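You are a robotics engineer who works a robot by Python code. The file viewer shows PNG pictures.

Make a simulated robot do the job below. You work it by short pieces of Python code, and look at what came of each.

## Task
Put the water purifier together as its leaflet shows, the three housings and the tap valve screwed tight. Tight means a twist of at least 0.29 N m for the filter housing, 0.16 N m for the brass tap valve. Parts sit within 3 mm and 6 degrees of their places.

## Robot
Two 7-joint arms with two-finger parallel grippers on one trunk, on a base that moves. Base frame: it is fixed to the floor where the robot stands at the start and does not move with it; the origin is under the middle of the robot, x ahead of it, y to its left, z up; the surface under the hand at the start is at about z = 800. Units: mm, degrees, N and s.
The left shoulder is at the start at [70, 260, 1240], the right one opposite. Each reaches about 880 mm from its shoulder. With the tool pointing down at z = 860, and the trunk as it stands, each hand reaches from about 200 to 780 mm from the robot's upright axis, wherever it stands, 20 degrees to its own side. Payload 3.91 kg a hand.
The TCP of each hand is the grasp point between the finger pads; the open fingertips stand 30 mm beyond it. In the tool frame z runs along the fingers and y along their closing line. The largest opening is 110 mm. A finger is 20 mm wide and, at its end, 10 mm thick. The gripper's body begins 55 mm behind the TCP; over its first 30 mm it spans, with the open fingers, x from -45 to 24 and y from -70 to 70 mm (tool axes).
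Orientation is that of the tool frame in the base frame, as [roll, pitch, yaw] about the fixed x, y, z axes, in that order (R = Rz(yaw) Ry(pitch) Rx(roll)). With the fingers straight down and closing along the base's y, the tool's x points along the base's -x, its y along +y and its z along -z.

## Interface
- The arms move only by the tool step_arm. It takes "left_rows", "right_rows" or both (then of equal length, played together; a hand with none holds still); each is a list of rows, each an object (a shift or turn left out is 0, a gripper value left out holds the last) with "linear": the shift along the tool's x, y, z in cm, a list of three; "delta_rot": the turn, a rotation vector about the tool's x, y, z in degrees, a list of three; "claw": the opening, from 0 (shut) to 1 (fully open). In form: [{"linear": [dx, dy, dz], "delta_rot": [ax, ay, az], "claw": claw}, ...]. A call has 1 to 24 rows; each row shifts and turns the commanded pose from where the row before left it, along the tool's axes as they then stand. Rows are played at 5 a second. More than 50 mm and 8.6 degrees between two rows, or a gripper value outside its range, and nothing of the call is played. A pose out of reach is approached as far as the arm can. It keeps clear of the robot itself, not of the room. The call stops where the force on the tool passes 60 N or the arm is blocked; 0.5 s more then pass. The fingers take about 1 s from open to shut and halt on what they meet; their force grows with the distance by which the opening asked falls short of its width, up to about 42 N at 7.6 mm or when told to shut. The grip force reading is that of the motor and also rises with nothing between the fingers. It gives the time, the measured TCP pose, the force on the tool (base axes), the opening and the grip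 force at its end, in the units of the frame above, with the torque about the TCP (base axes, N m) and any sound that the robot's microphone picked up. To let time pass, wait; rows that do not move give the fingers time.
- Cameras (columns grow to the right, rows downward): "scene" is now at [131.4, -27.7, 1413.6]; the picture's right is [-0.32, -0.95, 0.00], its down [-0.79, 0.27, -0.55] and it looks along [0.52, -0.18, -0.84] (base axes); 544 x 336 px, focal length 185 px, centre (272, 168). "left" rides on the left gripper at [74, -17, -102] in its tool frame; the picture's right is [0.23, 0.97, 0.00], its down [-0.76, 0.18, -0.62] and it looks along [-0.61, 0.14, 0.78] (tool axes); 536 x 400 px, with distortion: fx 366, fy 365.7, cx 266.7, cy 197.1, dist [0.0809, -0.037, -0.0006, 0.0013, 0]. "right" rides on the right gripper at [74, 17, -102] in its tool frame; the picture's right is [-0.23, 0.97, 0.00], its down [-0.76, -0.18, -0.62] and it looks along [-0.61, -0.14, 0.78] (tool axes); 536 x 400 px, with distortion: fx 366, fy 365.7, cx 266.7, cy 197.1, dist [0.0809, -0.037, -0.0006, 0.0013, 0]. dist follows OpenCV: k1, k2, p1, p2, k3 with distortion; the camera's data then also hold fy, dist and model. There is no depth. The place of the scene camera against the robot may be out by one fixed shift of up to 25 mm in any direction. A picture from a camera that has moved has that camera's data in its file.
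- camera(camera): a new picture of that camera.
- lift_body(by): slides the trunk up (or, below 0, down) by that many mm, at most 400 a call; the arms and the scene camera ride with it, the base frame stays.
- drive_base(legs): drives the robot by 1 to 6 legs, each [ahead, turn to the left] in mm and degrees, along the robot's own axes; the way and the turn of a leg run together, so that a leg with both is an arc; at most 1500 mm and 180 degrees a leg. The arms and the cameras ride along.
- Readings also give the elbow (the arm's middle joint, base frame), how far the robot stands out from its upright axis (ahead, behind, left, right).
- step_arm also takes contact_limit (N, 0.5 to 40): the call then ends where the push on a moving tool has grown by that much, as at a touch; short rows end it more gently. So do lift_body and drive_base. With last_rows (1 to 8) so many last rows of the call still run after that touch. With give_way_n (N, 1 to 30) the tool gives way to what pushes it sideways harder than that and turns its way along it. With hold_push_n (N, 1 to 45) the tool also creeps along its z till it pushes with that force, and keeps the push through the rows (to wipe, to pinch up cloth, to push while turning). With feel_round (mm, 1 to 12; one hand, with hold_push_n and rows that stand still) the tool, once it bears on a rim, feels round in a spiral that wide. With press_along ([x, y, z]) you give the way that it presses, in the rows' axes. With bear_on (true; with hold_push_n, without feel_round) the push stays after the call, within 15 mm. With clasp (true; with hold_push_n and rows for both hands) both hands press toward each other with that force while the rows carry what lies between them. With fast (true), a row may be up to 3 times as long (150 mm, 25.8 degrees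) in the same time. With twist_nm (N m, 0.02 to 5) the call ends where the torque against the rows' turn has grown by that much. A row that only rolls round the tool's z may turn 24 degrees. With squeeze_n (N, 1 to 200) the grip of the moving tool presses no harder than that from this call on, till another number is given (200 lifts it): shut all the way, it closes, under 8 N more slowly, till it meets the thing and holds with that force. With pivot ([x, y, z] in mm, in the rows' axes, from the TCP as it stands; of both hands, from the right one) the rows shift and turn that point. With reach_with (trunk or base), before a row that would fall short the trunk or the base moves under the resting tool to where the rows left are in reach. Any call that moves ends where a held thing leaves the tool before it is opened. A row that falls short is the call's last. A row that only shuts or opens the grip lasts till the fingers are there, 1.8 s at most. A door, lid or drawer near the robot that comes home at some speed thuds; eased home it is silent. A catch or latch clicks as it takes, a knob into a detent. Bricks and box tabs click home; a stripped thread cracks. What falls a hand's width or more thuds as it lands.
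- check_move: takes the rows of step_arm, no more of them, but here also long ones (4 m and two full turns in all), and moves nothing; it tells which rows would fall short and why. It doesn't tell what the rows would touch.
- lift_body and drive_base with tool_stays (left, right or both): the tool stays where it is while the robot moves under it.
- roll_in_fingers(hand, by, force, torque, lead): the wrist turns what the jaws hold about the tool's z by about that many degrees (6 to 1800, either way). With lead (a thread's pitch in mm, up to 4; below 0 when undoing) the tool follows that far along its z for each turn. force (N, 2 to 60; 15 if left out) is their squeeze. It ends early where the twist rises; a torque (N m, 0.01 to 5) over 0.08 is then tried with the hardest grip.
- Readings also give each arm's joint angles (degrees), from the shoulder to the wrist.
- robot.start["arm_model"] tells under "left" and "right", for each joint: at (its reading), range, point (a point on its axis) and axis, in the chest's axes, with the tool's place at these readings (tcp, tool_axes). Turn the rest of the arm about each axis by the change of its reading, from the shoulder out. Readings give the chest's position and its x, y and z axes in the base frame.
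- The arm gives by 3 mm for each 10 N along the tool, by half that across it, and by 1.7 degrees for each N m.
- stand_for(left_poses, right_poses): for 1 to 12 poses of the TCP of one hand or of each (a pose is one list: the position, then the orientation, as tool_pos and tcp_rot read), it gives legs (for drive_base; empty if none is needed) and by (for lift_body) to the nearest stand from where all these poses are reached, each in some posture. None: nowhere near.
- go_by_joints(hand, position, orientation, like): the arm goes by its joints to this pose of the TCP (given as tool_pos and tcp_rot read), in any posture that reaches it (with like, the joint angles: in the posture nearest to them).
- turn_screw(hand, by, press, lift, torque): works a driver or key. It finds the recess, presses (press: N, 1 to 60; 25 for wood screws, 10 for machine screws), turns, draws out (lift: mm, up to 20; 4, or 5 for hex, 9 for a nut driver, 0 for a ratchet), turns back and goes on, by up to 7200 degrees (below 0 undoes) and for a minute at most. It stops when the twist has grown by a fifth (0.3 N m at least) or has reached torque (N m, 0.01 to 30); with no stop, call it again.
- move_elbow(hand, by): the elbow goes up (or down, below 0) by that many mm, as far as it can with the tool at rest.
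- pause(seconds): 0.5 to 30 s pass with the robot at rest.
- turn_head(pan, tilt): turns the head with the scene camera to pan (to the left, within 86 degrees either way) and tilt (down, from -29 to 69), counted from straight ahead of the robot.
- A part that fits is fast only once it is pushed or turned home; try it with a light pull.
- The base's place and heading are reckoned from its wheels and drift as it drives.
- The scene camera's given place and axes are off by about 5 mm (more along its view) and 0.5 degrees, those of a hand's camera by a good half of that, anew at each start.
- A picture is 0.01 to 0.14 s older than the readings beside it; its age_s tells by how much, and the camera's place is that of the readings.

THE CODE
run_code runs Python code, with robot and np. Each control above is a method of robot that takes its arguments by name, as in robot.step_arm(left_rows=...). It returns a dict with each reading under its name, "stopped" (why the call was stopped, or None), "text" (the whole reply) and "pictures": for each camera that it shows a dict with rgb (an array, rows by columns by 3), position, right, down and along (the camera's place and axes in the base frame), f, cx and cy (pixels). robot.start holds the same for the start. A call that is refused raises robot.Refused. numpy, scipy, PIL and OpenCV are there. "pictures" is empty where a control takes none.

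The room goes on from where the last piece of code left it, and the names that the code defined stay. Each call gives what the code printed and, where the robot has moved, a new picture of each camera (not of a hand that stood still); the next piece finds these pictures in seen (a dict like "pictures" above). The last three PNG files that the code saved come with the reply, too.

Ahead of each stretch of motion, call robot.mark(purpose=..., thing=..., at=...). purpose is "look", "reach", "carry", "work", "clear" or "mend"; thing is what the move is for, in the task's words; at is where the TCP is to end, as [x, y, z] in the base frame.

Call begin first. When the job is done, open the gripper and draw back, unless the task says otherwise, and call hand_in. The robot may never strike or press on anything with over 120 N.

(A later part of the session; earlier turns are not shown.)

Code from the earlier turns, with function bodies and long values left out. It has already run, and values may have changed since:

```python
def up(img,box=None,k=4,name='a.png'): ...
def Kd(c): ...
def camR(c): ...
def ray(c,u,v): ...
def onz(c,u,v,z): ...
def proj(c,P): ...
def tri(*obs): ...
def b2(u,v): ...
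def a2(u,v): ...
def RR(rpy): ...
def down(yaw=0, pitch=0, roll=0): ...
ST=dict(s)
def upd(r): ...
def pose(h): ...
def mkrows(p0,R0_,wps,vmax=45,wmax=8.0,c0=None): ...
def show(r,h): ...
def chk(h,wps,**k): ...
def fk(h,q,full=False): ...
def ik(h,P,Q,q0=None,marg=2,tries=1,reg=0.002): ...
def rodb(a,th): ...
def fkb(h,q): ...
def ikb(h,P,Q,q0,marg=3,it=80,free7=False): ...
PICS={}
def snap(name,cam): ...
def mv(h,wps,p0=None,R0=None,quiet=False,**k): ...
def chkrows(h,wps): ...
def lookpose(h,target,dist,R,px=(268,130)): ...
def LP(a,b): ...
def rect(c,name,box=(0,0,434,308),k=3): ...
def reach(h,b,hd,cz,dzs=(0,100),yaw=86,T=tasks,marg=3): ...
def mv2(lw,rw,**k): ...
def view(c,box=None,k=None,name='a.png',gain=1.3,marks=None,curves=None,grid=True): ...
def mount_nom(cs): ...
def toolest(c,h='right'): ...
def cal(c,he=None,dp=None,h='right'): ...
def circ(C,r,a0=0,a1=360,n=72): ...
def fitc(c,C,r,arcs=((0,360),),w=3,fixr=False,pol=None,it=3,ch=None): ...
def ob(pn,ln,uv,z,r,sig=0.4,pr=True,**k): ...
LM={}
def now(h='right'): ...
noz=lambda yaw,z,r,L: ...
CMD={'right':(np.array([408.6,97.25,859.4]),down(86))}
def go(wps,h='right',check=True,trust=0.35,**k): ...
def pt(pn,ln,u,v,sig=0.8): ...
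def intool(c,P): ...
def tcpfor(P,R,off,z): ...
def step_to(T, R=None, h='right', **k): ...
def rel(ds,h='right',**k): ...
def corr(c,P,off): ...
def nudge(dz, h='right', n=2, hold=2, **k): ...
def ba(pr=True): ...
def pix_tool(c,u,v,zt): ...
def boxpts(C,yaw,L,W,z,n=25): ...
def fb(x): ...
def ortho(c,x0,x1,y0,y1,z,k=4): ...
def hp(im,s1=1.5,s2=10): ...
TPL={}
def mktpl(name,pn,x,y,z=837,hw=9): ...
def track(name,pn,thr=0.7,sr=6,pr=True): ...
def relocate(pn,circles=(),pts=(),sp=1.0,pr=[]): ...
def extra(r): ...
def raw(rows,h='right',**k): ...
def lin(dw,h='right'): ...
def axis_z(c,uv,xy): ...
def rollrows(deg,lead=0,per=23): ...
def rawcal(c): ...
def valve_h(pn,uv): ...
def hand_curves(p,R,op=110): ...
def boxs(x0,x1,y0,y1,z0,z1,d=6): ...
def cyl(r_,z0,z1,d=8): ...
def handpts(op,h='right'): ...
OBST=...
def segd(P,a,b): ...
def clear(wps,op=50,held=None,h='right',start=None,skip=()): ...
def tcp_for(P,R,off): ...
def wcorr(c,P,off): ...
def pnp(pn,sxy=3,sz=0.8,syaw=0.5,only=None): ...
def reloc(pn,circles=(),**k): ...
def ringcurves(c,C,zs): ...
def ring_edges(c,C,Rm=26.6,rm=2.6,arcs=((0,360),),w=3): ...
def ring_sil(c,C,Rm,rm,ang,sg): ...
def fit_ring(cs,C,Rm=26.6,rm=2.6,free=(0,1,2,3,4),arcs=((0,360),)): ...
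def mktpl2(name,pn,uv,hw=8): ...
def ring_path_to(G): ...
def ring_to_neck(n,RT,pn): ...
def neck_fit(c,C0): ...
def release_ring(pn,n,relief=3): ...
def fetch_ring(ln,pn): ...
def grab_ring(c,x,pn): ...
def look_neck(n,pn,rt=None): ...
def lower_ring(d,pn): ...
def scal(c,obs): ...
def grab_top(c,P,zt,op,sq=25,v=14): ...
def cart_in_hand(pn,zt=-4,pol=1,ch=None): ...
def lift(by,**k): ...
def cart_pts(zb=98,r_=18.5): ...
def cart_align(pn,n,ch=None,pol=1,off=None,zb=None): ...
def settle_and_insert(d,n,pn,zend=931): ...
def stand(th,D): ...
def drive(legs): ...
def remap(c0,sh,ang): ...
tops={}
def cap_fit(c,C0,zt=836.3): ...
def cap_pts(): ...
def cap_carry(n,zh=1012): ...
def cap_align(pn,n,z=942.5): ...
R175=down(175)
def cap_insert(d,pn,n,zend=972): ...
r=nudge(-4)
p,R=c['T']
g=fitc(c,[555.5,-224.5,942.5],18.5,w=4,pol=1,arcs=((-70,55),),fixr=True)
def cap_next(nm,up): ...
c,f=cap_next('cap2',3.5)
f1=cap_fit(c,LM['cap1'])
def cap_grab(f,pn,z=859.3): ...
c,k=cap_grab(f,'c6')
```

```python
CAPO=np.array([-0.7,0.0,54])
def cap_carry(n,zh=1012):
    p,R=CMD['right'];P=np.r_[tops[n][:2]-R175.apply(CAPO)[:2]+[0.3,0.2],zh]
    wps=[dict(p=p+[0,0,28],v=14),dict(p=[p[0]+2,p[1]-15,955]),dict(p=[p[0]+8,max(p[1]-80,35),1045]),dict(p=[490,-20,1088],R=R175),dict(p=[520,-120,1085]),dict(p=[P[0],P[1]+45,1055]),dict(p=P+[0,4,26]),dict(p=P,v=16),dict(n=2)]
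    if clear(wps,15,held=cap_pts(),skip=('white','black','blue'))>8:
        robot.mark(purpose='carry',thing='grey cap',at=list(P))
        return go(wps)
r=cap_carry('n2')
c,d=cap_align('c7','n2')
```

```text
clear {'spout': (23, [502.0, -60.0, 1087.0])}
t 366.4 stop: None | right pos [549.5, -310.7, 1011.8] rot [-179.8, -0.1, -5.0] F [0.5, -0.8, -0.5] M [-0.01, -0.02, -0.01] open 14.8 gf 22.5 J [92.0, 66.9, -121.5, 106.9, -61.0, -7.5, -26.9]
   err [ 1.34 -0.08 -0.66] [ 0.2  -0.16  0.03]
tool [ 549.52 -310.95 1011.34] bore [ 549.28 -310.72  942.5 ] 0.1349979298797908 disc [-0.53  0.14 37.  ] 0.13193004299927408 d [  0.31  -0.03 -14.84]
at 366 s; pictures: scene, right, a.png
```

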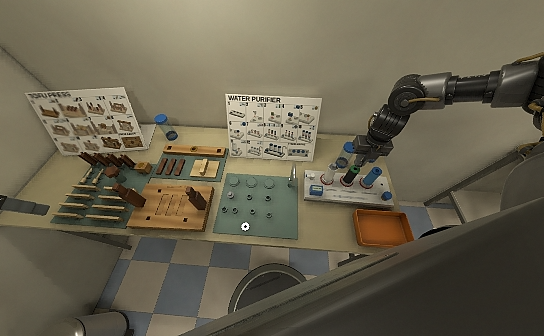

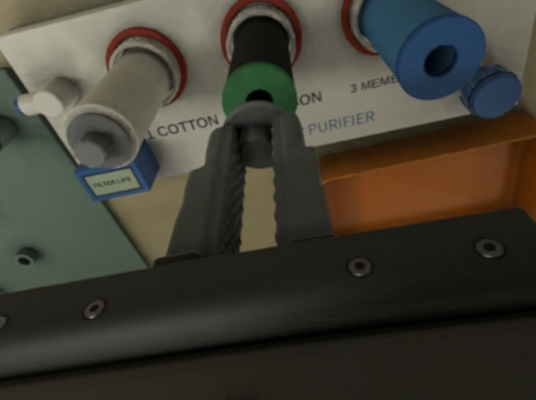

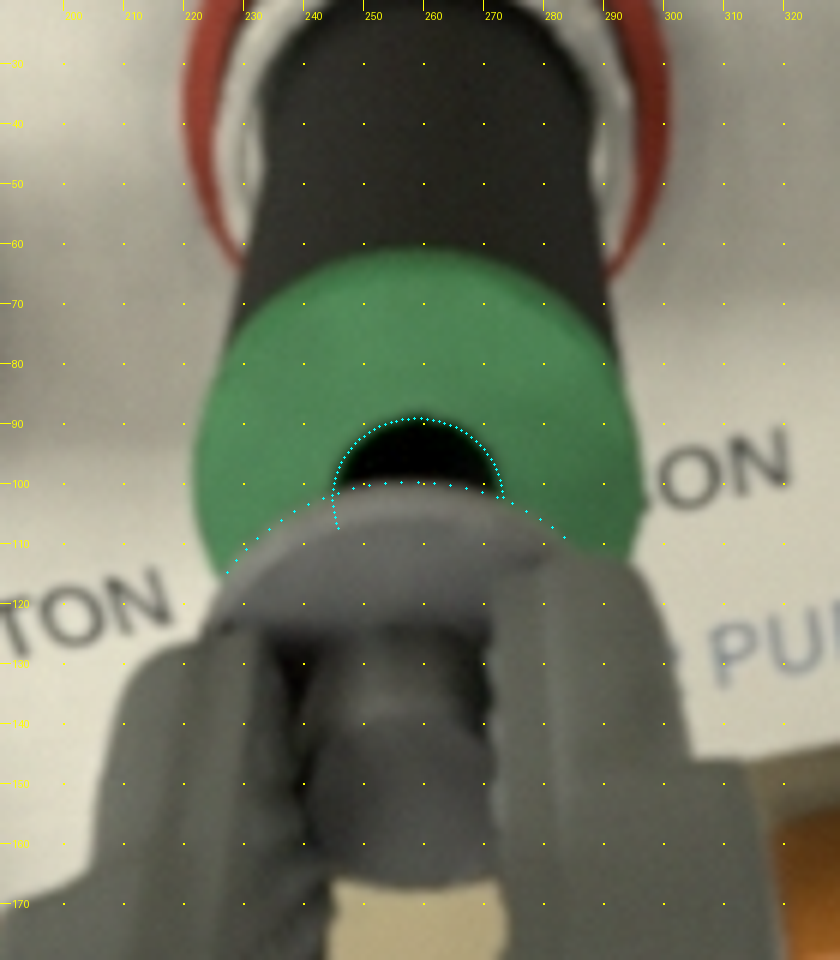

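```python
def cap_insert(d,pn,zend=972):
    p,R=CMD['right'];robot.mark(purpose='work',thing='grey cap',at=[p[0],p[1],979])
    q=p+[d[0],d[1],0]
    r=go([dict(p=[q[0],q[1],1002],n=2),dict(p=[q[0],q[1],zend],v=3.5)],contact_limit=6,trust=0)
    if r['stopped'] and pose('right')[0][2]<982.5:
        r=nudge(-3.5);print(r.get('right_mean force'),r.get('heard'))
    c=cal(snap(pn,'right'));view(c,(190,20,330,180),gain=1.5);return r
r=cap_insert(d*0.8,'c8')
```

```text
t 369.1 stop: stopped in row 11 (right hand): the force on the tool changed by as much as was asked; the commanded pose now lies on the row's line, as far along as the tool got | right pos [550.5, -310.9, 981.4] rot [-179.8, -0.1, -5.0] F [-0.3, -0.1, -0.1] M [0.01, 0.02, 0.01] open 14.8 gf 22.5 J [87.1, 65.2, -121.7, 103.4, -56.4, -8.7, -28.9]
    ["stopped in row 11 (right hand): the force on the tool changed by as much as was asked; the commanded pose now lies on the row's line, as far along as the tool got"]
t 370.0 stop: None | right pos [550.2, -310.7, 981.3] rot [-179.9, -0.2, -5.0] F [-0.6, -1.8, 8.4] M [-0.04, 0.03, 0.0] open 14.8 gf 22.2 J [87.0, 65.1, -121.7, 103.2, -56.4, -8.7, -28.9]
[-0.06, -0.93, 8.15] None
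at 370 s; pictures: scene, right, a.png
```

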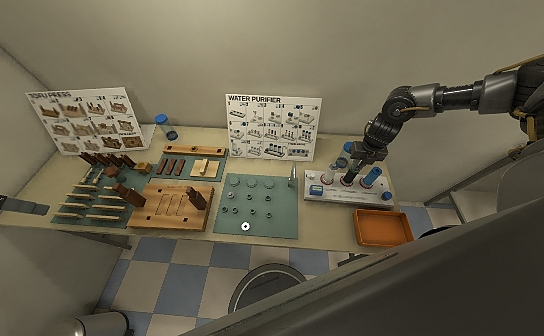

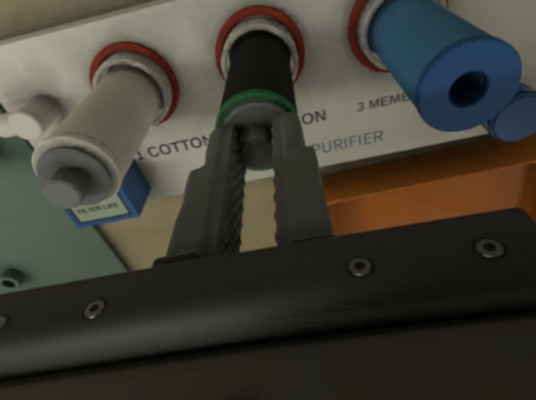

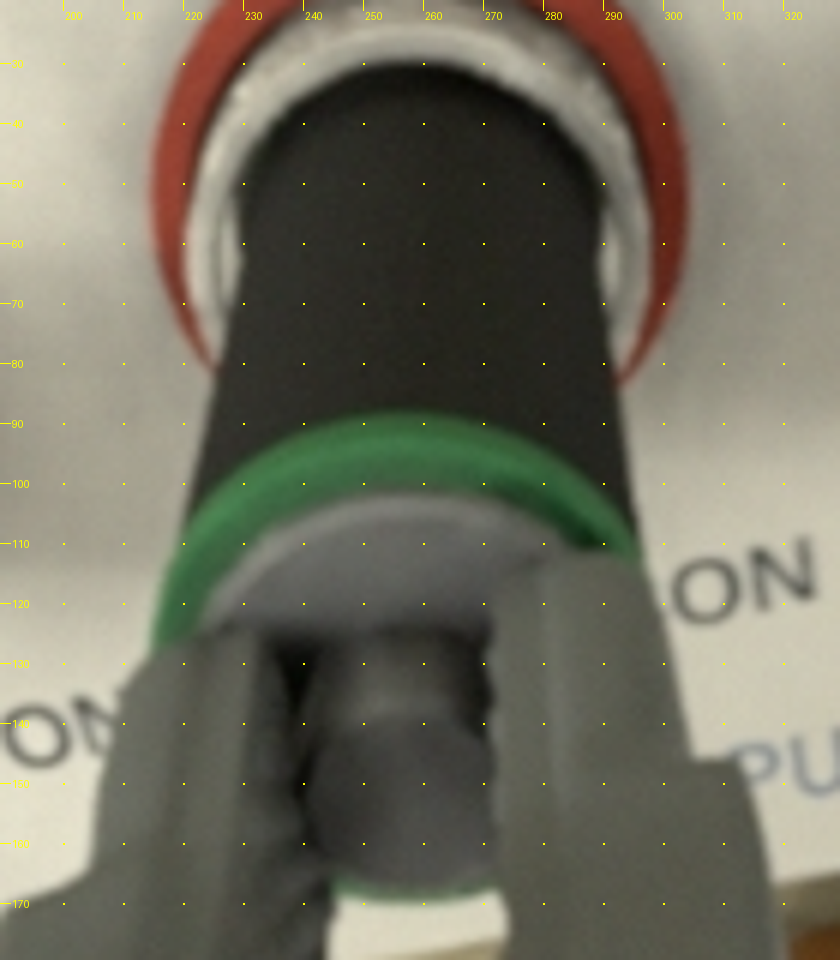

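```python
def cap_next(nm,up):
    p,R=CMD['right'];P=np.r_[LM[nm][:2],895]
    robot.mark(purpose='clear',thing='grey cap',at=[p[0],p[1],1005])
    go([dict(p=p+[0,0,up],n=1,c=28),dict(n=1),dict(p=p+[0,0,up+22],n=1)],trust=0)
    wps=[dict(p=[p[0]-8,p[1]+45,1040]),dict(p=[520,-120,1064]),dict(p=[490,0,1064]),dict(p=[P[0],P[1]-70,1010]),dict(p=[P[0],P[1]-8,945]),dict(p=P+[0,0,20]),dict(p=P,v=20),dict(n=2)]
    if clear(wps,28,skip=('white','black','blue'))>8:
        robot.mark(purpose='reach',thing='grey cap',at=list(P))
        go(wps)
        c=cal(snap(nm+'h','right'));f=cap_fit(c,LM[nm]);f=cap_fit(c,f['C']);print(f['C'],f['r'],f['rms'],intool(c,f['C']))
        view(c,(180,40,340,200),curves=[f['pts']],gain=1.6);return c,f
c,f=cap_next('cap1',3)
```

```text
t 371.1 stop: None | right pos [549.2, -310.9, 1001.4] rot [-179.9, -0.2, -5.0] F [0.5, -0.3, -0.2] M [-0.03, 0.02, 0.01] open 27.8 gf 0.1 J [89.7, 66.5, -120.6, 105.7, -59.9, -8.2, -27.7]
   err [-0.43  0.19 -0.55] [-0.04 -0.14  0.03]
clear {'spout': (24, [510.0, -80.0, 1064.0]), 'post': (37, [481.0, 203.0, 895.0])}
t 375.1 stop: None | right pos [483.3, 205.2, 892.9] rot [180.0, -0.1, -4.9] F [0.8, 1.2, 0.2] M [0.02, -0.02, 0.0] open 27.8 gf 0.0 J [71.9, -14.7, -120.1, 46.6, -59.7, 3.3, 2.2]
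   err [ 1.52  1.32 -1.92] [-0.15 -0.02  0.03]
[482.09 202.34 836.3 ] 7.339454989487052 0.3620793337230716 [-0.18  2.16 56.78]
at 375 s; pictures: scene, right, a.png
```

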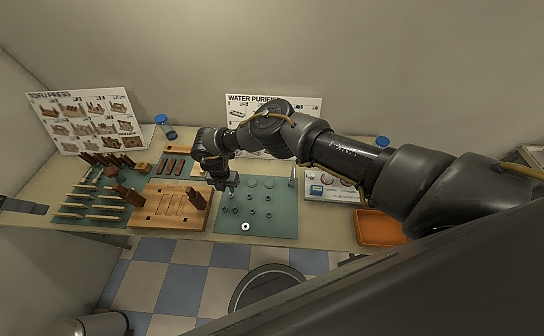

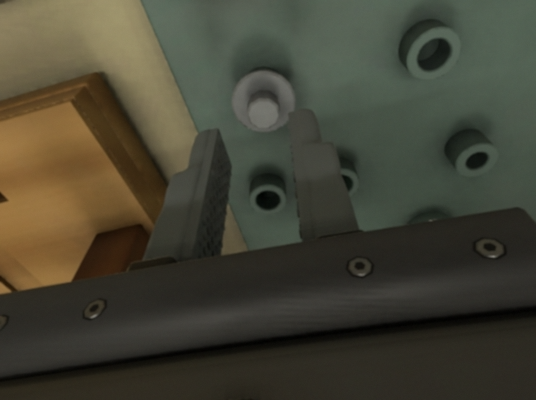

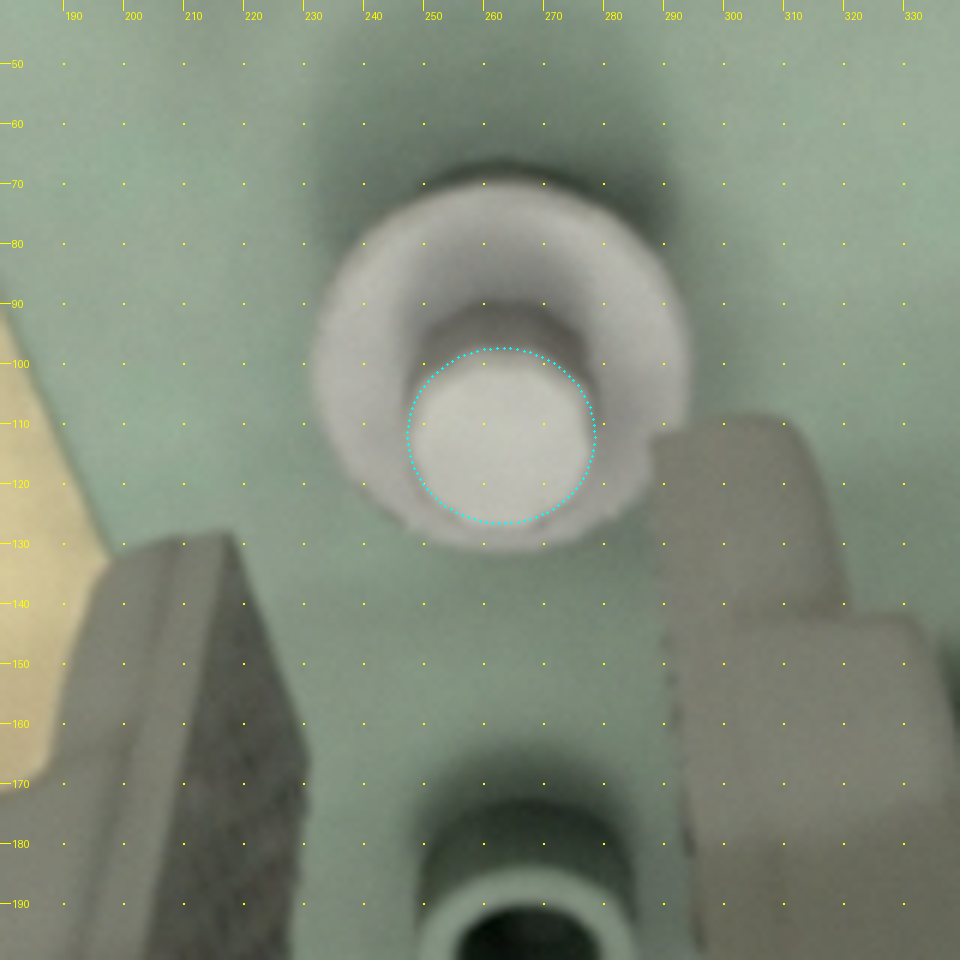

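```python
for pn in ['c1','cap2h','cap1h']:
    cc=cal(PICS[pn]);ff=cap_fit(cc,onz(cc,260,107,836.3));ff=cap_fit(cc,ff['C'])
    yaw=-5
    g=fitc(cc,[*ff['C'][:2],824],16,w=4,pol=-1,ch=[1,-1.5,.5],arcs=((-110,150),(190,250)));print(pn,cc['T'][0],g['C'],g['r'],g['rms'],intool(cc,g['C']))
```

```text
c1 [469.93  39.78 898.75] [472.2   39.11 824.  ] 16.032397746730396 0.366164013371713 [ 2.45  0.1  74.75]
cap2h [476.73 123.29 897.51] [476.33 121.73 824.  ] 15.962038799925804 0.36762629620297077 [-0.23  1.13 73.52]
cap1h [482.35 204.5  893.08] [481.83 202.42 824.  ] 15.984207248979386 0.4332632626664318 [-0.47  2.11 69.08]
at 375 s; pictures: none, as the robot has not moved
```

```python
print(CMD['right'][0])
f['C']=np.array([481.4,201.9,836.3])
c,k=cap_grab(f,'c9',z=859.8)
e=intool(c,k['C'])
if abs(e[0])<3 and 13.5<ST['right_opening']<16:
    CAPO=np.array([e[0]+0.6,0,54])
    r=cap_carry('n3')
    c,d=cap_align('c10','n3')
```

```text
[481.37 203.65 894.33]
t 377.3 stop: None | right pos [481.2, 202.6, 859.5] rot [-179.9, -0.1, -4.9] F [0.5, -0.4, 0.4] M [0.01, 0.02, 0.02] open 14.7 gf 22.0 J [67.3, -17.1, -123.3, 38.1, -56.7, 5.3, -1.4]
   err [-0.26  0.02 -1.02] [ 0.01 -0.05 -0.01]
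zt 22.577293330117755 disc [-0.41 -0.01 37.08] 0.24879932393745663
clear {'spout': (23, [502.0, -60.0, 1087.0]), 'post': (38, [481.0, 202.0, 887.0])}
t 383.1 stop: None | right pos [540.2, -395.5, 1011.8] rot [-179.9, -0.1, -4.9] F [-0.2, 0.0, -0.1] M [0.01, 0.02, 0.01] open 14.7 gf 22.2 J [93.3, 77.3, -122.6, 102.5, -60.9, -5.5, -41.1]
   err [ 0.6  -0.65 -0.03] [ 0.03 -0.14  0.16]
tool [ 540.62 -396.03 1011.97] bore [ 541.16 -396.26  942.5 ] 0.11788626935704383 disc [ 0.23  0.18 37.  ] 0.12919275701164903 d [  0.22  -0.24 -15.47]
at 383 s; pictures: scene, right, a.png
```

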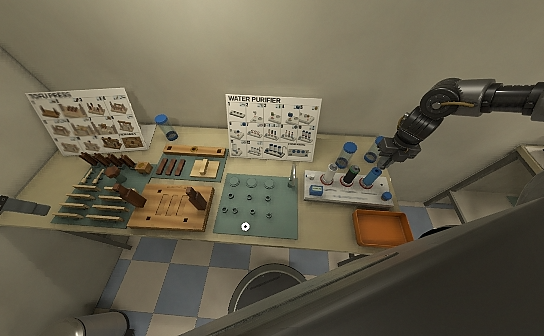

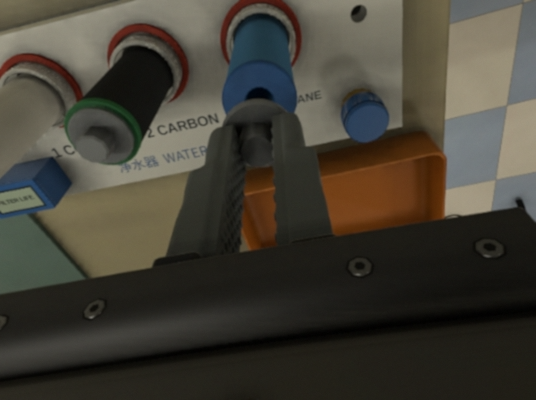

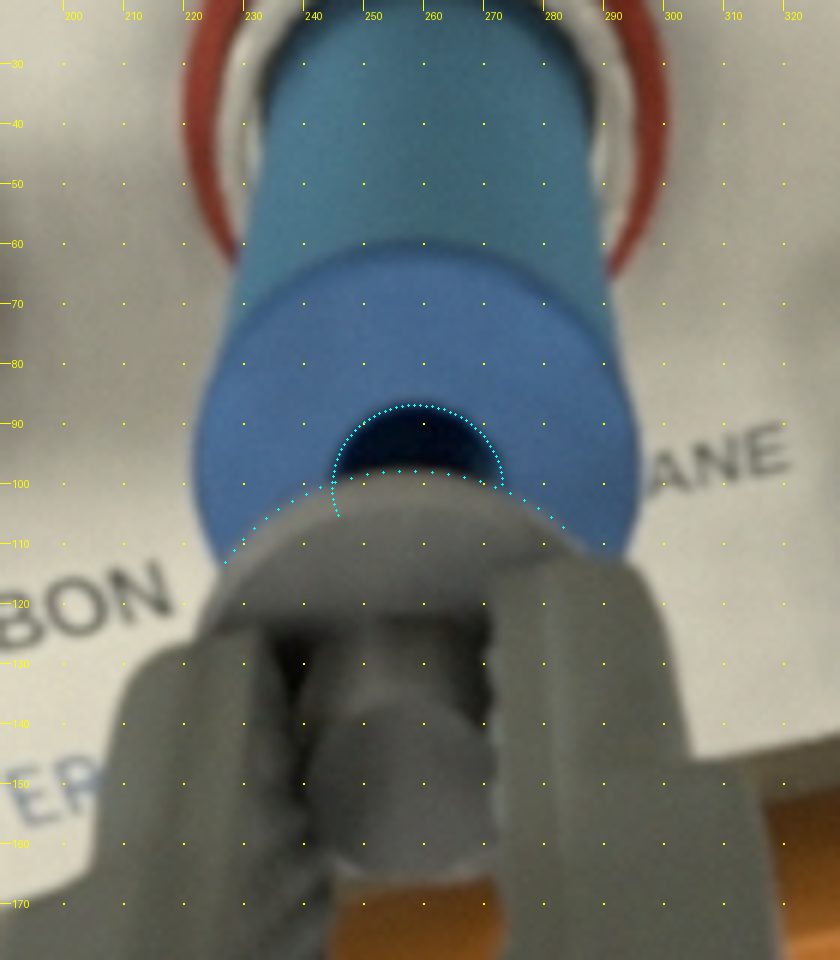

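```python
r=cap_insert(d*0.8,'c11')
s=snap('s_caps','scene');view(s,(290,120,420,230),name='b.png',gain=1.3)
```

```text
t 385.8 stop: stopped in row 11 (right hand): the force on the tool changed by as much as was asked; the commanded pose now lies on the row's line, as far along as the tool got | right pos [540.2, -395.5, 980.8] rot [-179.9, -0.1, -4.9] F [0.2, 0.2, 0.8] M [0.03, -0.02, -0.02] open 14.7 gf 22.1 J [87.9, 75.1, -123.3, 99.5, -54.9, -6.1, -42.0]
    ["stopped in row 11 (right hand): the force on the tool changed by as much as was asked; the commanded pose now lies on the row's line, as far along as the tool got"]
t 386.6 stop: None | right pos [539.9, -395.6, 980.8] rot [-179.7, -0.3, -4.9] F [1.9, -0.5, 7.7] M [0.02, -0.07, 0.03] open 14.7 gf 22.4 J [87.7, 75.1, -123.2, 99.3, -54.7, -6.0, -42.2]
[1.67, -0.32, 7.55] None
at 387 s; pictures: scene, right, a.png, b.png
```

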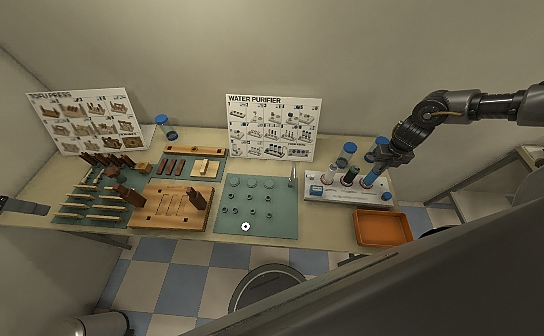

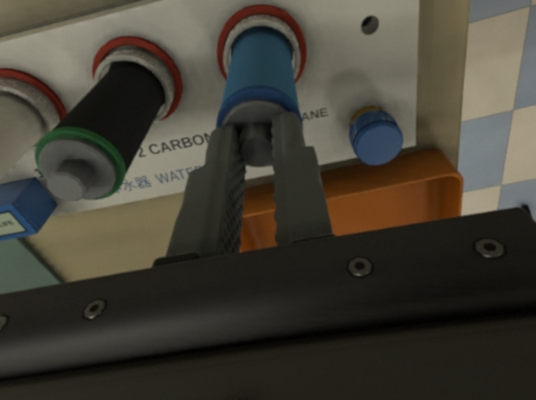

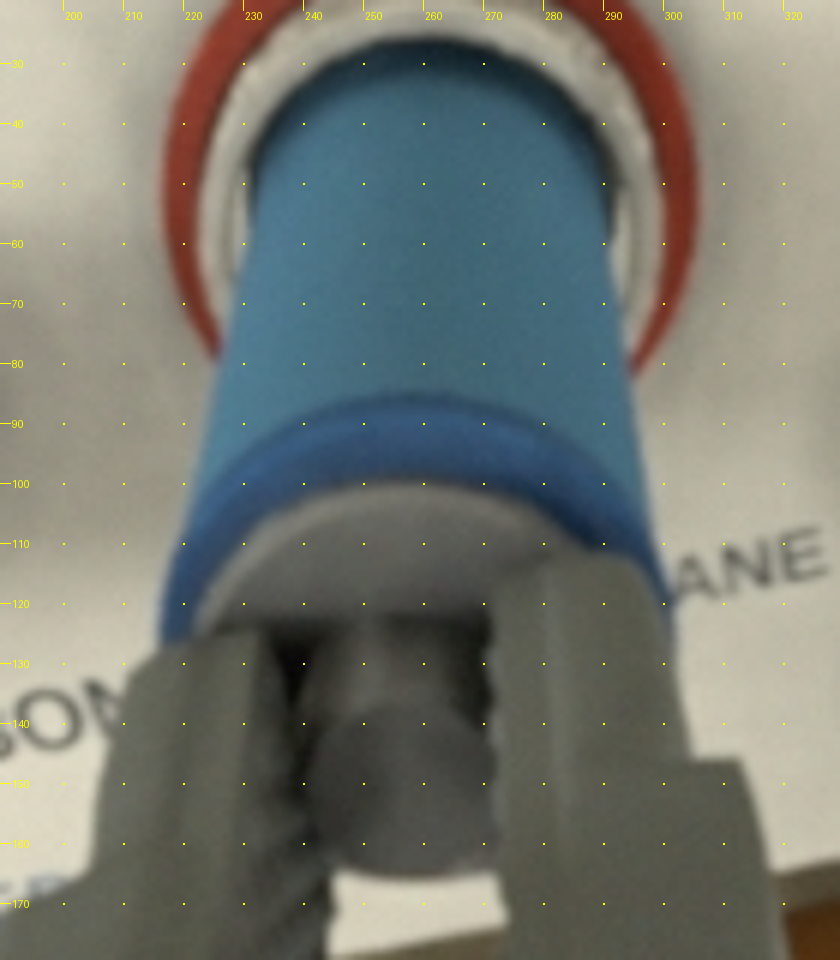

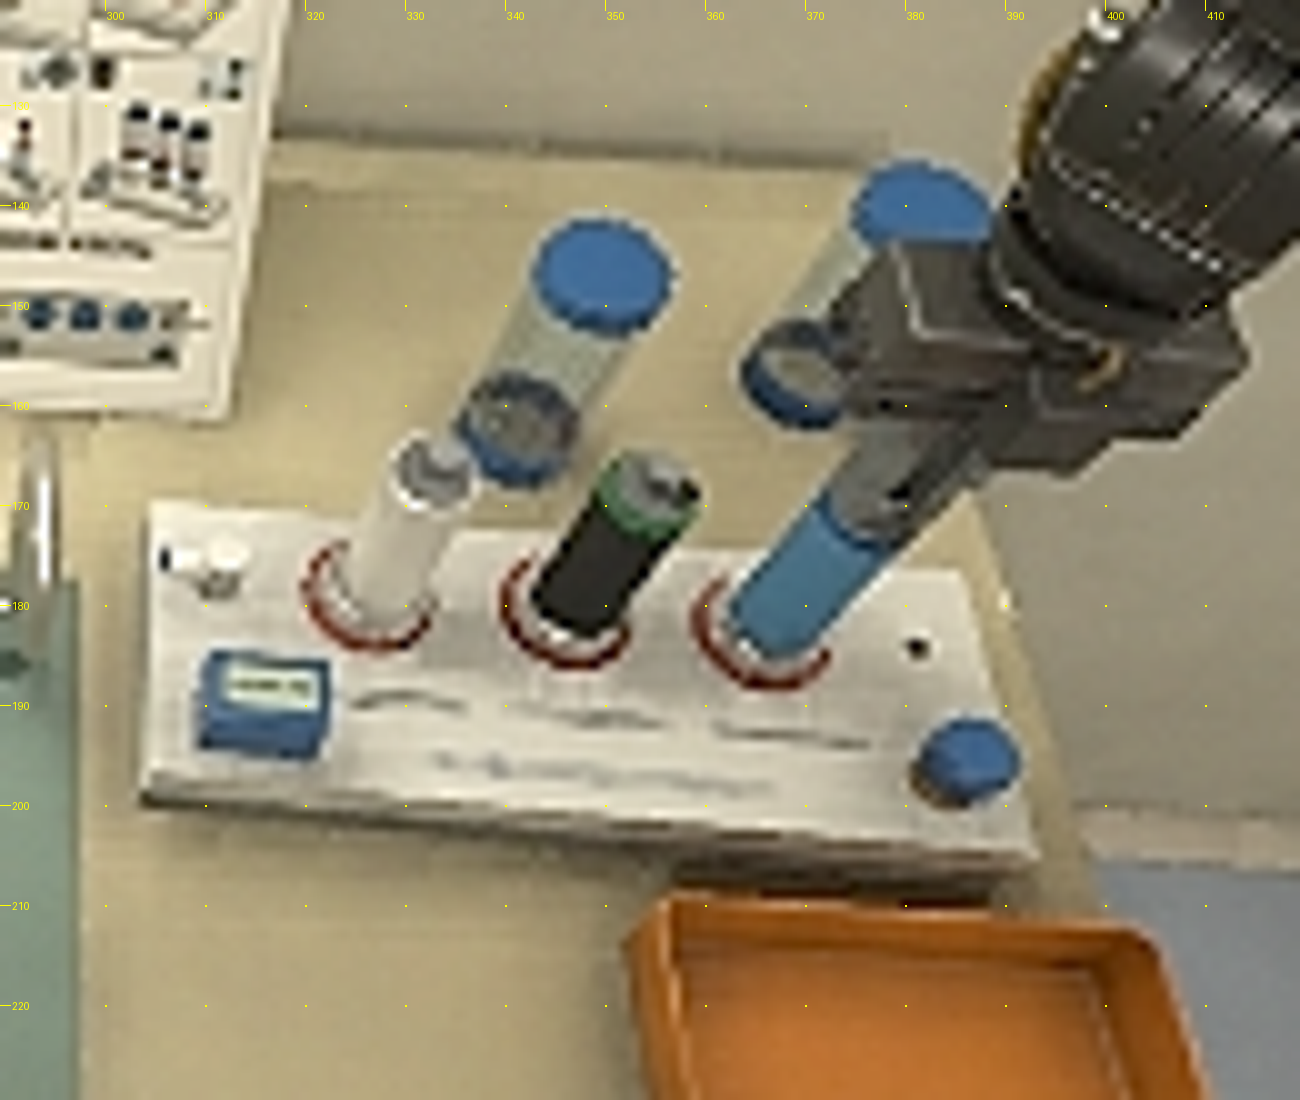

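```python
s=PICS['s_caps']
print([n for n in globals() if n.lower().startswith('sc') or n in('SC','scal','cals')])
for uv,z in [((349.7,147),930),((381.7,141),930),((352,134.8),801),((320,132.8),801),((376,136),801),((381.2,184.3),837),((386.3,195.3),870)]:
    print(uv,onz(s,*uv,z))
print(LM['hole_s'],LM['hole_v'],OBST['h1'],OBST['h2'])
```

```text
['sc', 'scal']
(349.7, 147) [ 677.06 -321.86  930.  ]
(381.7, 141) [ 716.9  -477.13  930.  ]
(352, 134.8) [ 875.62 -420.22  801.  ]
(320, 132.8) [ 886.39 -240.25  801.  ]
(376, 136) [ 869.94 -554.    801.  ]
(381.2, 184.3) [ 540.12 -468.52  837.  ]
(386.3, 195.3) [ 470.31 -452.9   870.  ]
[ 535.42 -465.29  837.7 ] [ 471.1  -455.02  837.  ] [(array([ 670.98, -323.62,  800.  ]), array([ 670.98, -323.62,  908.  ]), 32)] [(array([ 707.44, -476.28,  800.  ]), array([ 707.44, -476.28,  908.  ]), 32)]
at 387 s; pictures: none, as the robot has not moved
```

```python
for k,n in (('white','n1'),('black','n2'),('blue','n3')):
    x,y=LM[n][:2];OBST[k]=[((x,y,840),(x,y,926),19),((x,y,940),(x,y,950),8)]
OBST['wall']+=[((895+(y+420)*0.06,y,800),(895+(y+420)*0.06,y,1400),30) for y in range(-650,250,15)]
p,R=CMD['right']
robot.mark(purpose='clear',thing='grey cap',at=[p[0],p[1],1005])
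go([dict(p=p+[0,0,3],n=1,c=28),dict(n=1),dict(p=p+[0,0,28],n=1)],trust=0)
P=np.array([672.5,-322,980])
wps=[dict(p=[600,-362,1015],c=80,R=R175),dict(p=P+[-5,-3,25]),dict(p=P,v=15),dict(n=2)]
if clear(wps,80,skip=('blue','h1'))>8:
    robot.mark(purpose='reach',thing='filter housing',at=list(P))
    go(wps)
    c=cal(snap('h1a','right'));view(c,(140,0,380,240),gain=1.4)
```

```text
t 387.8 stop: None | right pos [540.0, -396.3, 1002.8] rot [-179.9, 0.3, -4.9] F [0.2, 0.1, 0.5] M [0.01, 0.04, -0.01] open 27.7 gf 0.0 J [90.8, 76.8, -121.6, 101.3, -59.7, -5.3, -41.8]
   err [-1.39 -2.2  -2.61] [ 0.05  0.44 -0.02]
clear {'black': (30, [561.0, -384.0, 1009.0])}
t 389.9 stop: None | right pos [670.9, -324.3, 977.8] rot [-179.6, 0.2, -5.1] F [1.3, 0.0, 0.0] M [-0.02, 0.02, -0.01] open 80.0 gf 0.0 J [85.5, 53.2, -119.7, 70.7, -57.4, 8.3, -44.2]
   err [-1.12 -2.65 -2.49] [ 0.35  0.13 -0.07]
at 390 s; pictures: scene, right, a.png
```

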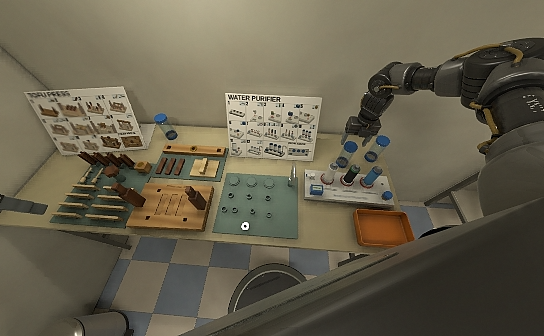

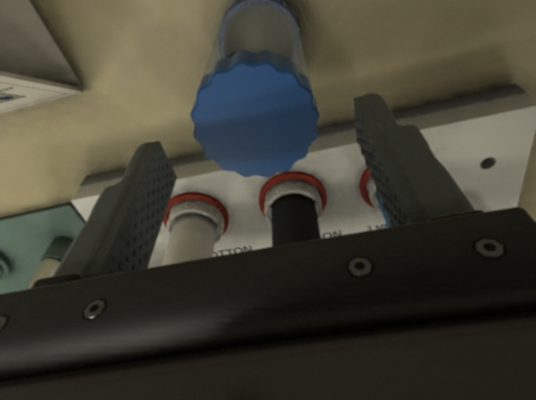

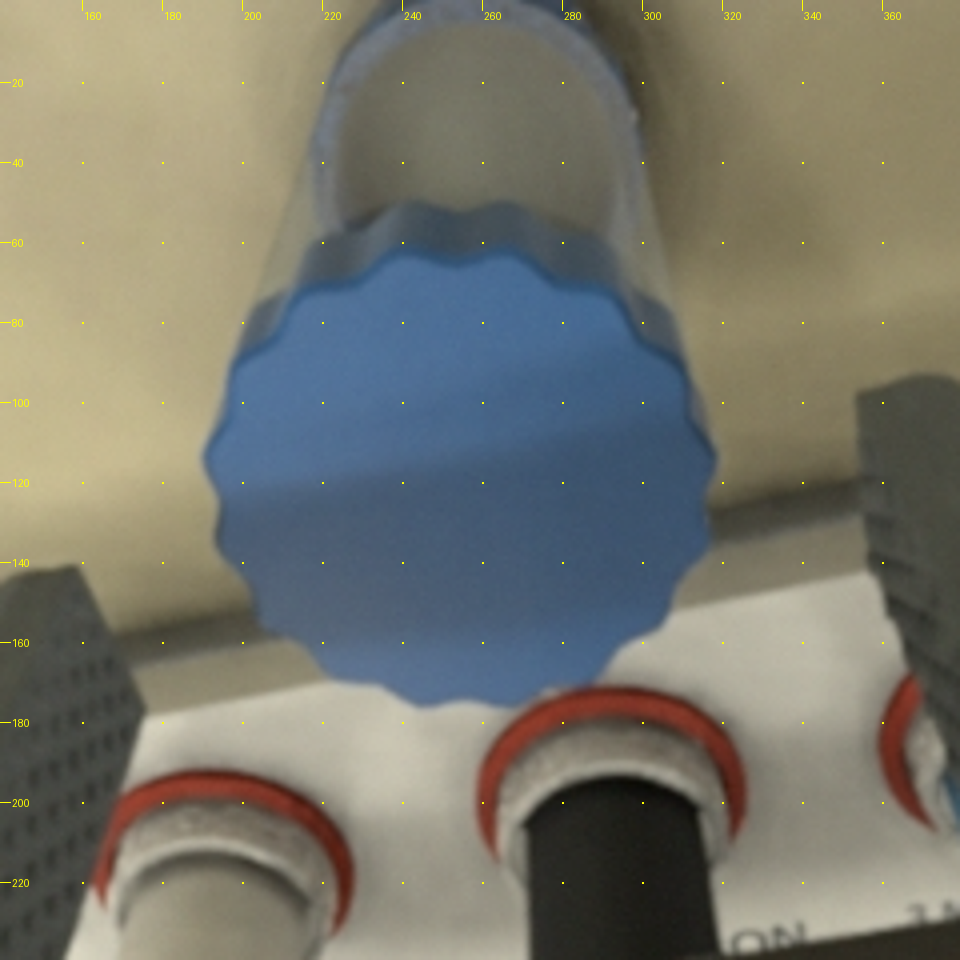

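```python
def htop(c,C0,z,arcs=((0,360),)):
    f=fitc(c,[*C0[:2],z],28.5,w=7,pol=-1,ch=[-1,0,1],arcs=arcs);return f
for z in (926,930,934):
    f=htop(c,[671,-322],z);print(z,f['C'],f['r'],f['rms'])
f=htop(c,[671,-322],930)
for z in (801,815):
    g=fitc(c,[*f['C'][:2],z],24,w=5,pol=1,ch=[-1,0,1],arcs=((-120,-20),(20,100)));print('inner',z,g['C'],g['r'],g['rms'])
    g2=fitc(c,[*f['C'][:2],z],27,w=5,pol=-1,ch=[-1,0,1],arcs=((-120,-50),(40,100)));print('outer',z,g2['C'],g2['r'],g2['rms'])
view(c,(170,0,340,190),gain=1.6,curves=[f['pts'],g['pts'],g2['pts']])
for n in('n1','n2'):
    q=fitc(c,[*LM[n][:2],840.5],29.5,w=4,pol=-1,ch=[1,-1,0],arcs=((-80,70),));print(n,q['C']-LM[n],q['r'])
```

```text
926 [ 668.73 -321.55  926.  ] 29.123322706389573 1.0861927194130039
930 [ 670.48 -322.51  930.  ] 28.49371426191879 1.0603569564495314
934 [ 672.11 -323.32  934.  ] 27.57280154678734 1.0650220886396329
inner 801 [ 668.28 -320.91  801.  ] 25.01141780565817 0.3710624305351689
outer 801 [ 668.67 -321.56  801.  ] 30.367369832614333 0.3007240624547234
inner 815 [ 672.04 -322.49  815.  ] 23.75300333115459 0.3941953429663389
outer 815 [ 672.36 -323.09  815.  ] 28.87459793939519 0.28748026208273475
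n1 [  3.67  -1.47 -14.  ] 27.252720637329954
n2 [  4.29  -1.16 -14.  ] 28.04617191161997
at 390 s; pictures: a.png
```

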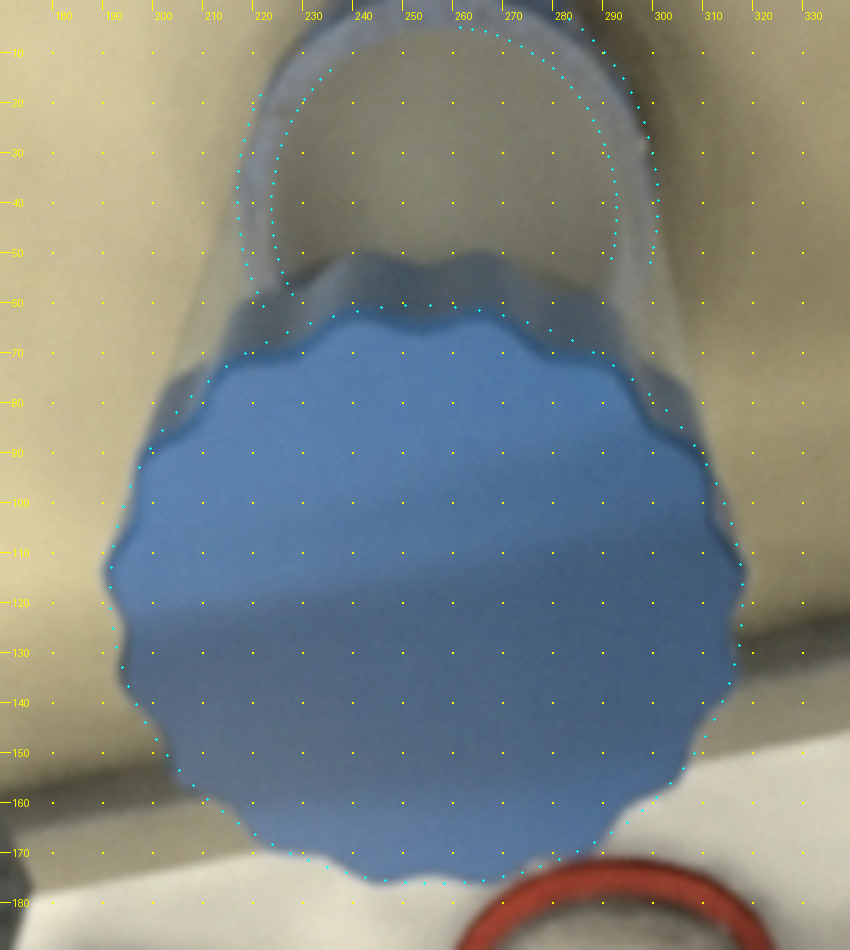

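```python
CMD['right']=now();print(CMD['right'][0])
P=np.array([671.3,-322.8,941])
robot.mark(purpose='reach',thing='filter housing',at=list(P))
r=go([dict(p=P+[0,0,24],n=1,c=72,R=R175),dict(p=P,v=12),dict(n=1),dict(c=0,n=1)],squeeze_n=20)
c=cal(snap('h1b','right'));p,R=c['T']
f=htop(c,P,932,arcs=((-70,60),(110,240)));print(intool(c,f['C']),f['r'])
g=fitc(c,[*P[:2],814],23.8,w=5,pol=1,ch=[-1,0,1],arcs=((-100,90),));print('inner',intool(c,g['C']),g['r'],g['rms'])
g2=fitc(c,[*P[:2],801],29,w=5,pol=-1,ch=[-1,0,1],arcs=((-70,60),));print('outer',intool(c,g2['C']),g2['r'],g2['rms'])
view(c,(150,0,370,260),gain=1.6,curves=[f['pts'],g['pts'],g2['pts']])
```

```text
[ 671.38 -324.65  977.51]
t 392.2 stop: None | right pos [672.5, -321.3, 943.1] rot [179.8, 0.4, -5.1] F [0.6, 0.9, -0.2] M [0.04, 0.02, -0.01] open 56.7 gf 19.9 J [80.7, 50.7, -119.6, 66.3, -53.9, 8.5, -44.7]
   err [0.84 0.66 2.39] [-0.15  0.35 -0.08]
[-0.24  0.48 11.39] 28.184170966889862
inner [ -0.54  -0.7  129.39] 24.852833625594258 0.22614426678858432
outer [  0.43   0.01 142.39] 28.75981051896587 0.241284289347505
at 392 s; pictures: scene, right, a.png
```

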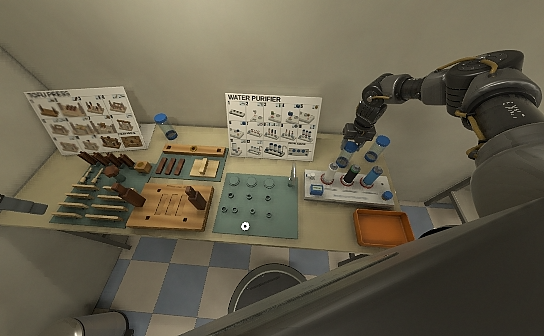

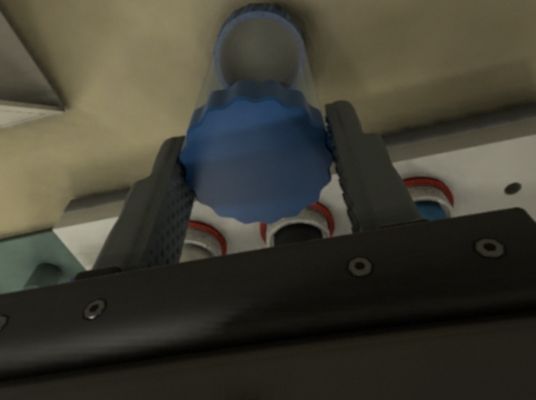

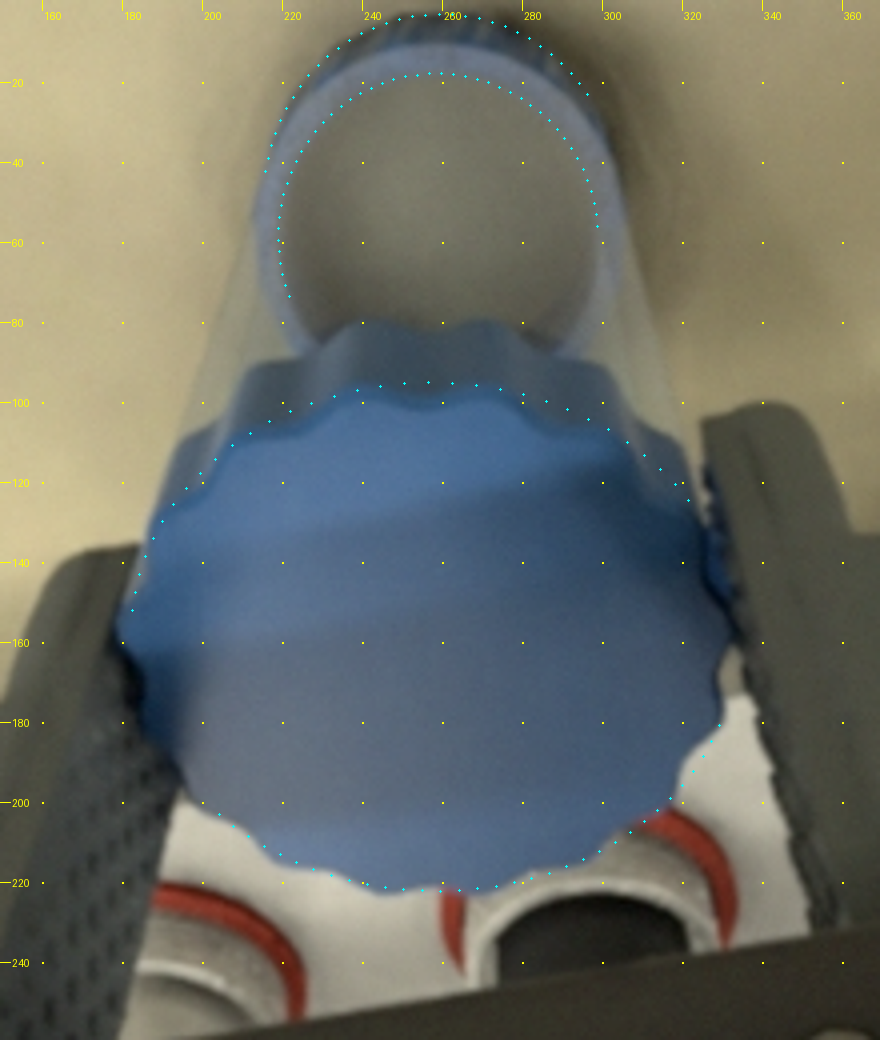

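```python
HB=np.array([0,0,142.0])
def h_pts(): return cyl(29,11,142)
OBST.pop('h1',None)
p,R=CMD['right'];N=LM['n2']
P=np.array([N[0],N[1],1108])
wps=[dict(p=p+[0,0,30],v=15),dict(p=[655,-321,1060],R=R175),dict(p=[615,-316,1112]),dict(p=P+[8,0,10]),dict(p=P,n=2),dict(n=2)]
if clear(wps,58,held=h_pts())>5:
    robot.mark(purpose='carry',thing='filter housing',at=list(P))
    r=go(wps)
    c=cal(snap('h1c','right'));view(c,(150,0,370,160),gain=1.6,curves=[proj(c,circ([*N[:2],942.5],18.5,0,360,60))])
```

```text
clear {'black': (19, [580.0, -313.0, 1116.0])}
t 394.8 stop: None | right pos [547.7, -309.7, 1108.1] rot [179.8, 0.1, -5.0] F [-0.2, 0.6, -1.1] M [0.02, 0.02, 0.03] open 56.7 gf 20.1 J [108.9, 69.7, -120.4, 114.6, -76.0, 0.7, -21.4]
   err [-0.66  0.58  0.33] [-0.24  0.13  0.07]
at 395 s; pictures: scene, right, a.png
```

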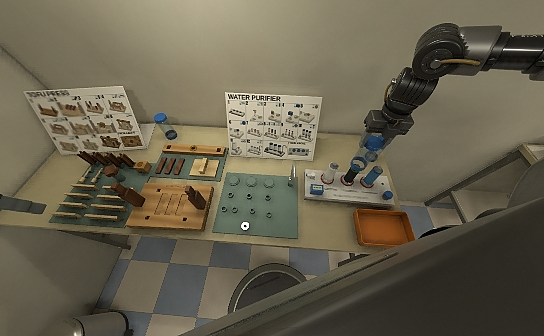

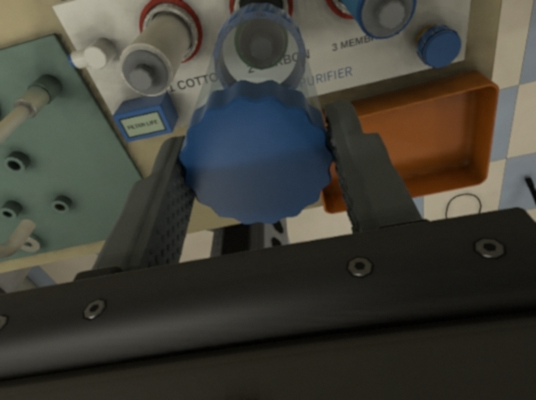

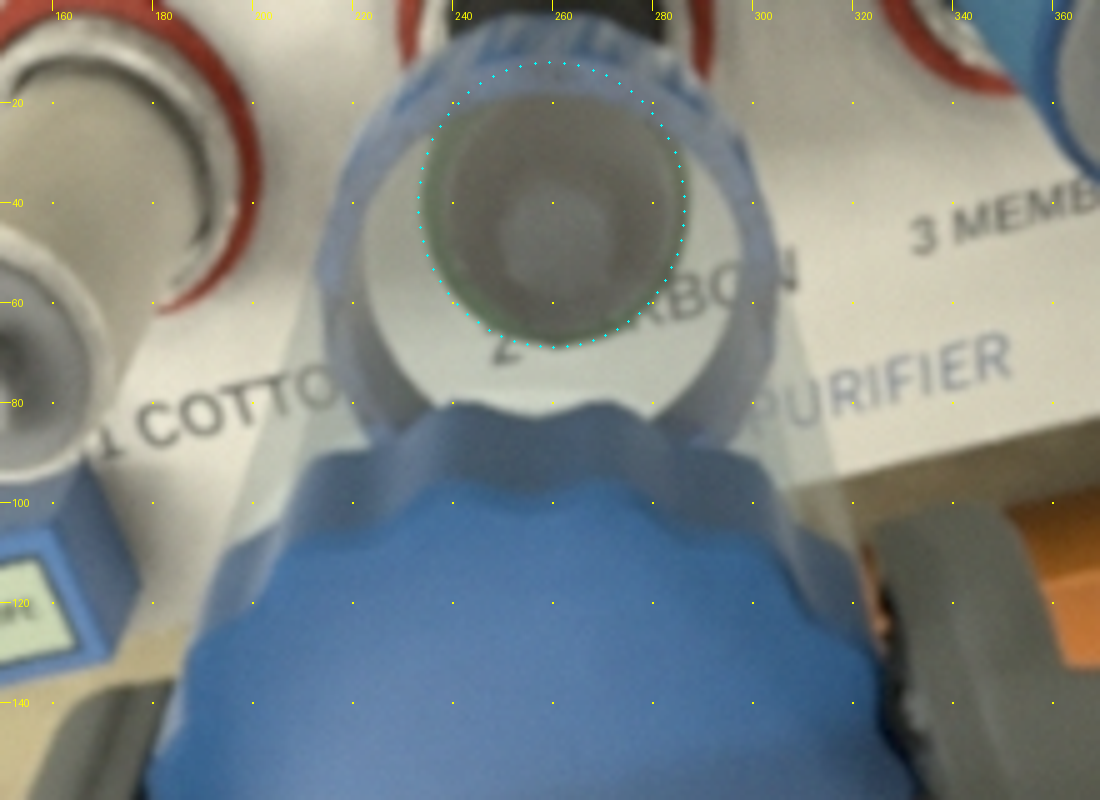

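```python
def h_meas(pn,n):
    c=cal(snap(pn,'right'));p,R=c['T'];yaw=np.degrees(np.arctan2(*R.as_matrix()[1::-1,0]))
    g2=fitc(c,p+R.apply(HB),28.8,w=3,pol=-1,ch=[-1,0,1],arcs=((yaw-75,yaw+70),),fixr=True)
    sh=[]
    for t in TPL:
        Q=track(t,pn,thr=0.8,sr=6,pr=False)
        if Q is not None: sh.append(Q-LM[t])
    sh=np.array(sh);print('tool',p,R.as_euler('xyz',degrees=True),'ring',intool(c,g2['C']),g2['C'],g2['rms']);print('text shifts',sh[:,:2].round(1).tolist() if len(sh) else None)
    cv=[g2['pts']];ds=[]
    for m in('n1','n2','n3'):
        if m==n or m in DONE_H: continue
        a=np.degrees(np.arctan2(*(c['position']-LM[m])[1::-1]))
        q=fitc(c,LM[m],20.75,w=4,pol=1,arcs=((a-75,a+75),),fixr=True,ch=[0,.5,.5]);print(m,q['C']-LM[m],q['rms'],q['n']);cv.append(q['pts']);ds.append(q['C']-LM[m])
    view(c,(70,0,450,130),gain=1.5,curves=cv);return c,g2,sh,ds
DONE_H=[]
robot.mark(purpose='carry',thing='filter housing',at=[N[0],N[1],1002])
r=rel([dict(d=[0.4,-0.5,-20],v=12),dict(d=[0,0,-66],v=22),dict(d=[0,0,-19],v=10),dict(n=2)])
c,g2,sh,ds=h_meas('h1d','n2')
```

```text
t 396.7 stop: None | right pos [546.4, -308.3, 1001.9] rot [179.8, -0.3, -5.1] F [-0.6, 0.1, -1.5] M [-0.03, -0.01, -0.01] open 56.7 gf 20.8 J [93.6, 65.8, -124.8, 107.4, -59.4, -7.8, -25.6]
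   err [-1.77  2.01 -1.74] [-0.19 -0.24 -0.06]
tool [ 546.36 -308.48 1001.37] [179.74  -0.22  -5.03] ring [  0.94   0.06 142.  ] [ 547.77 -309.31  859.38] 0.5210317408056072
text shifts None
n1 [-0.04 -0.48  0.  ] 0.23422503324838162 37
n3 [ 0.19 -0.08  0.  ] 0.12356720498678589 15
at 397 s; pictures: scene, right, a.png
```

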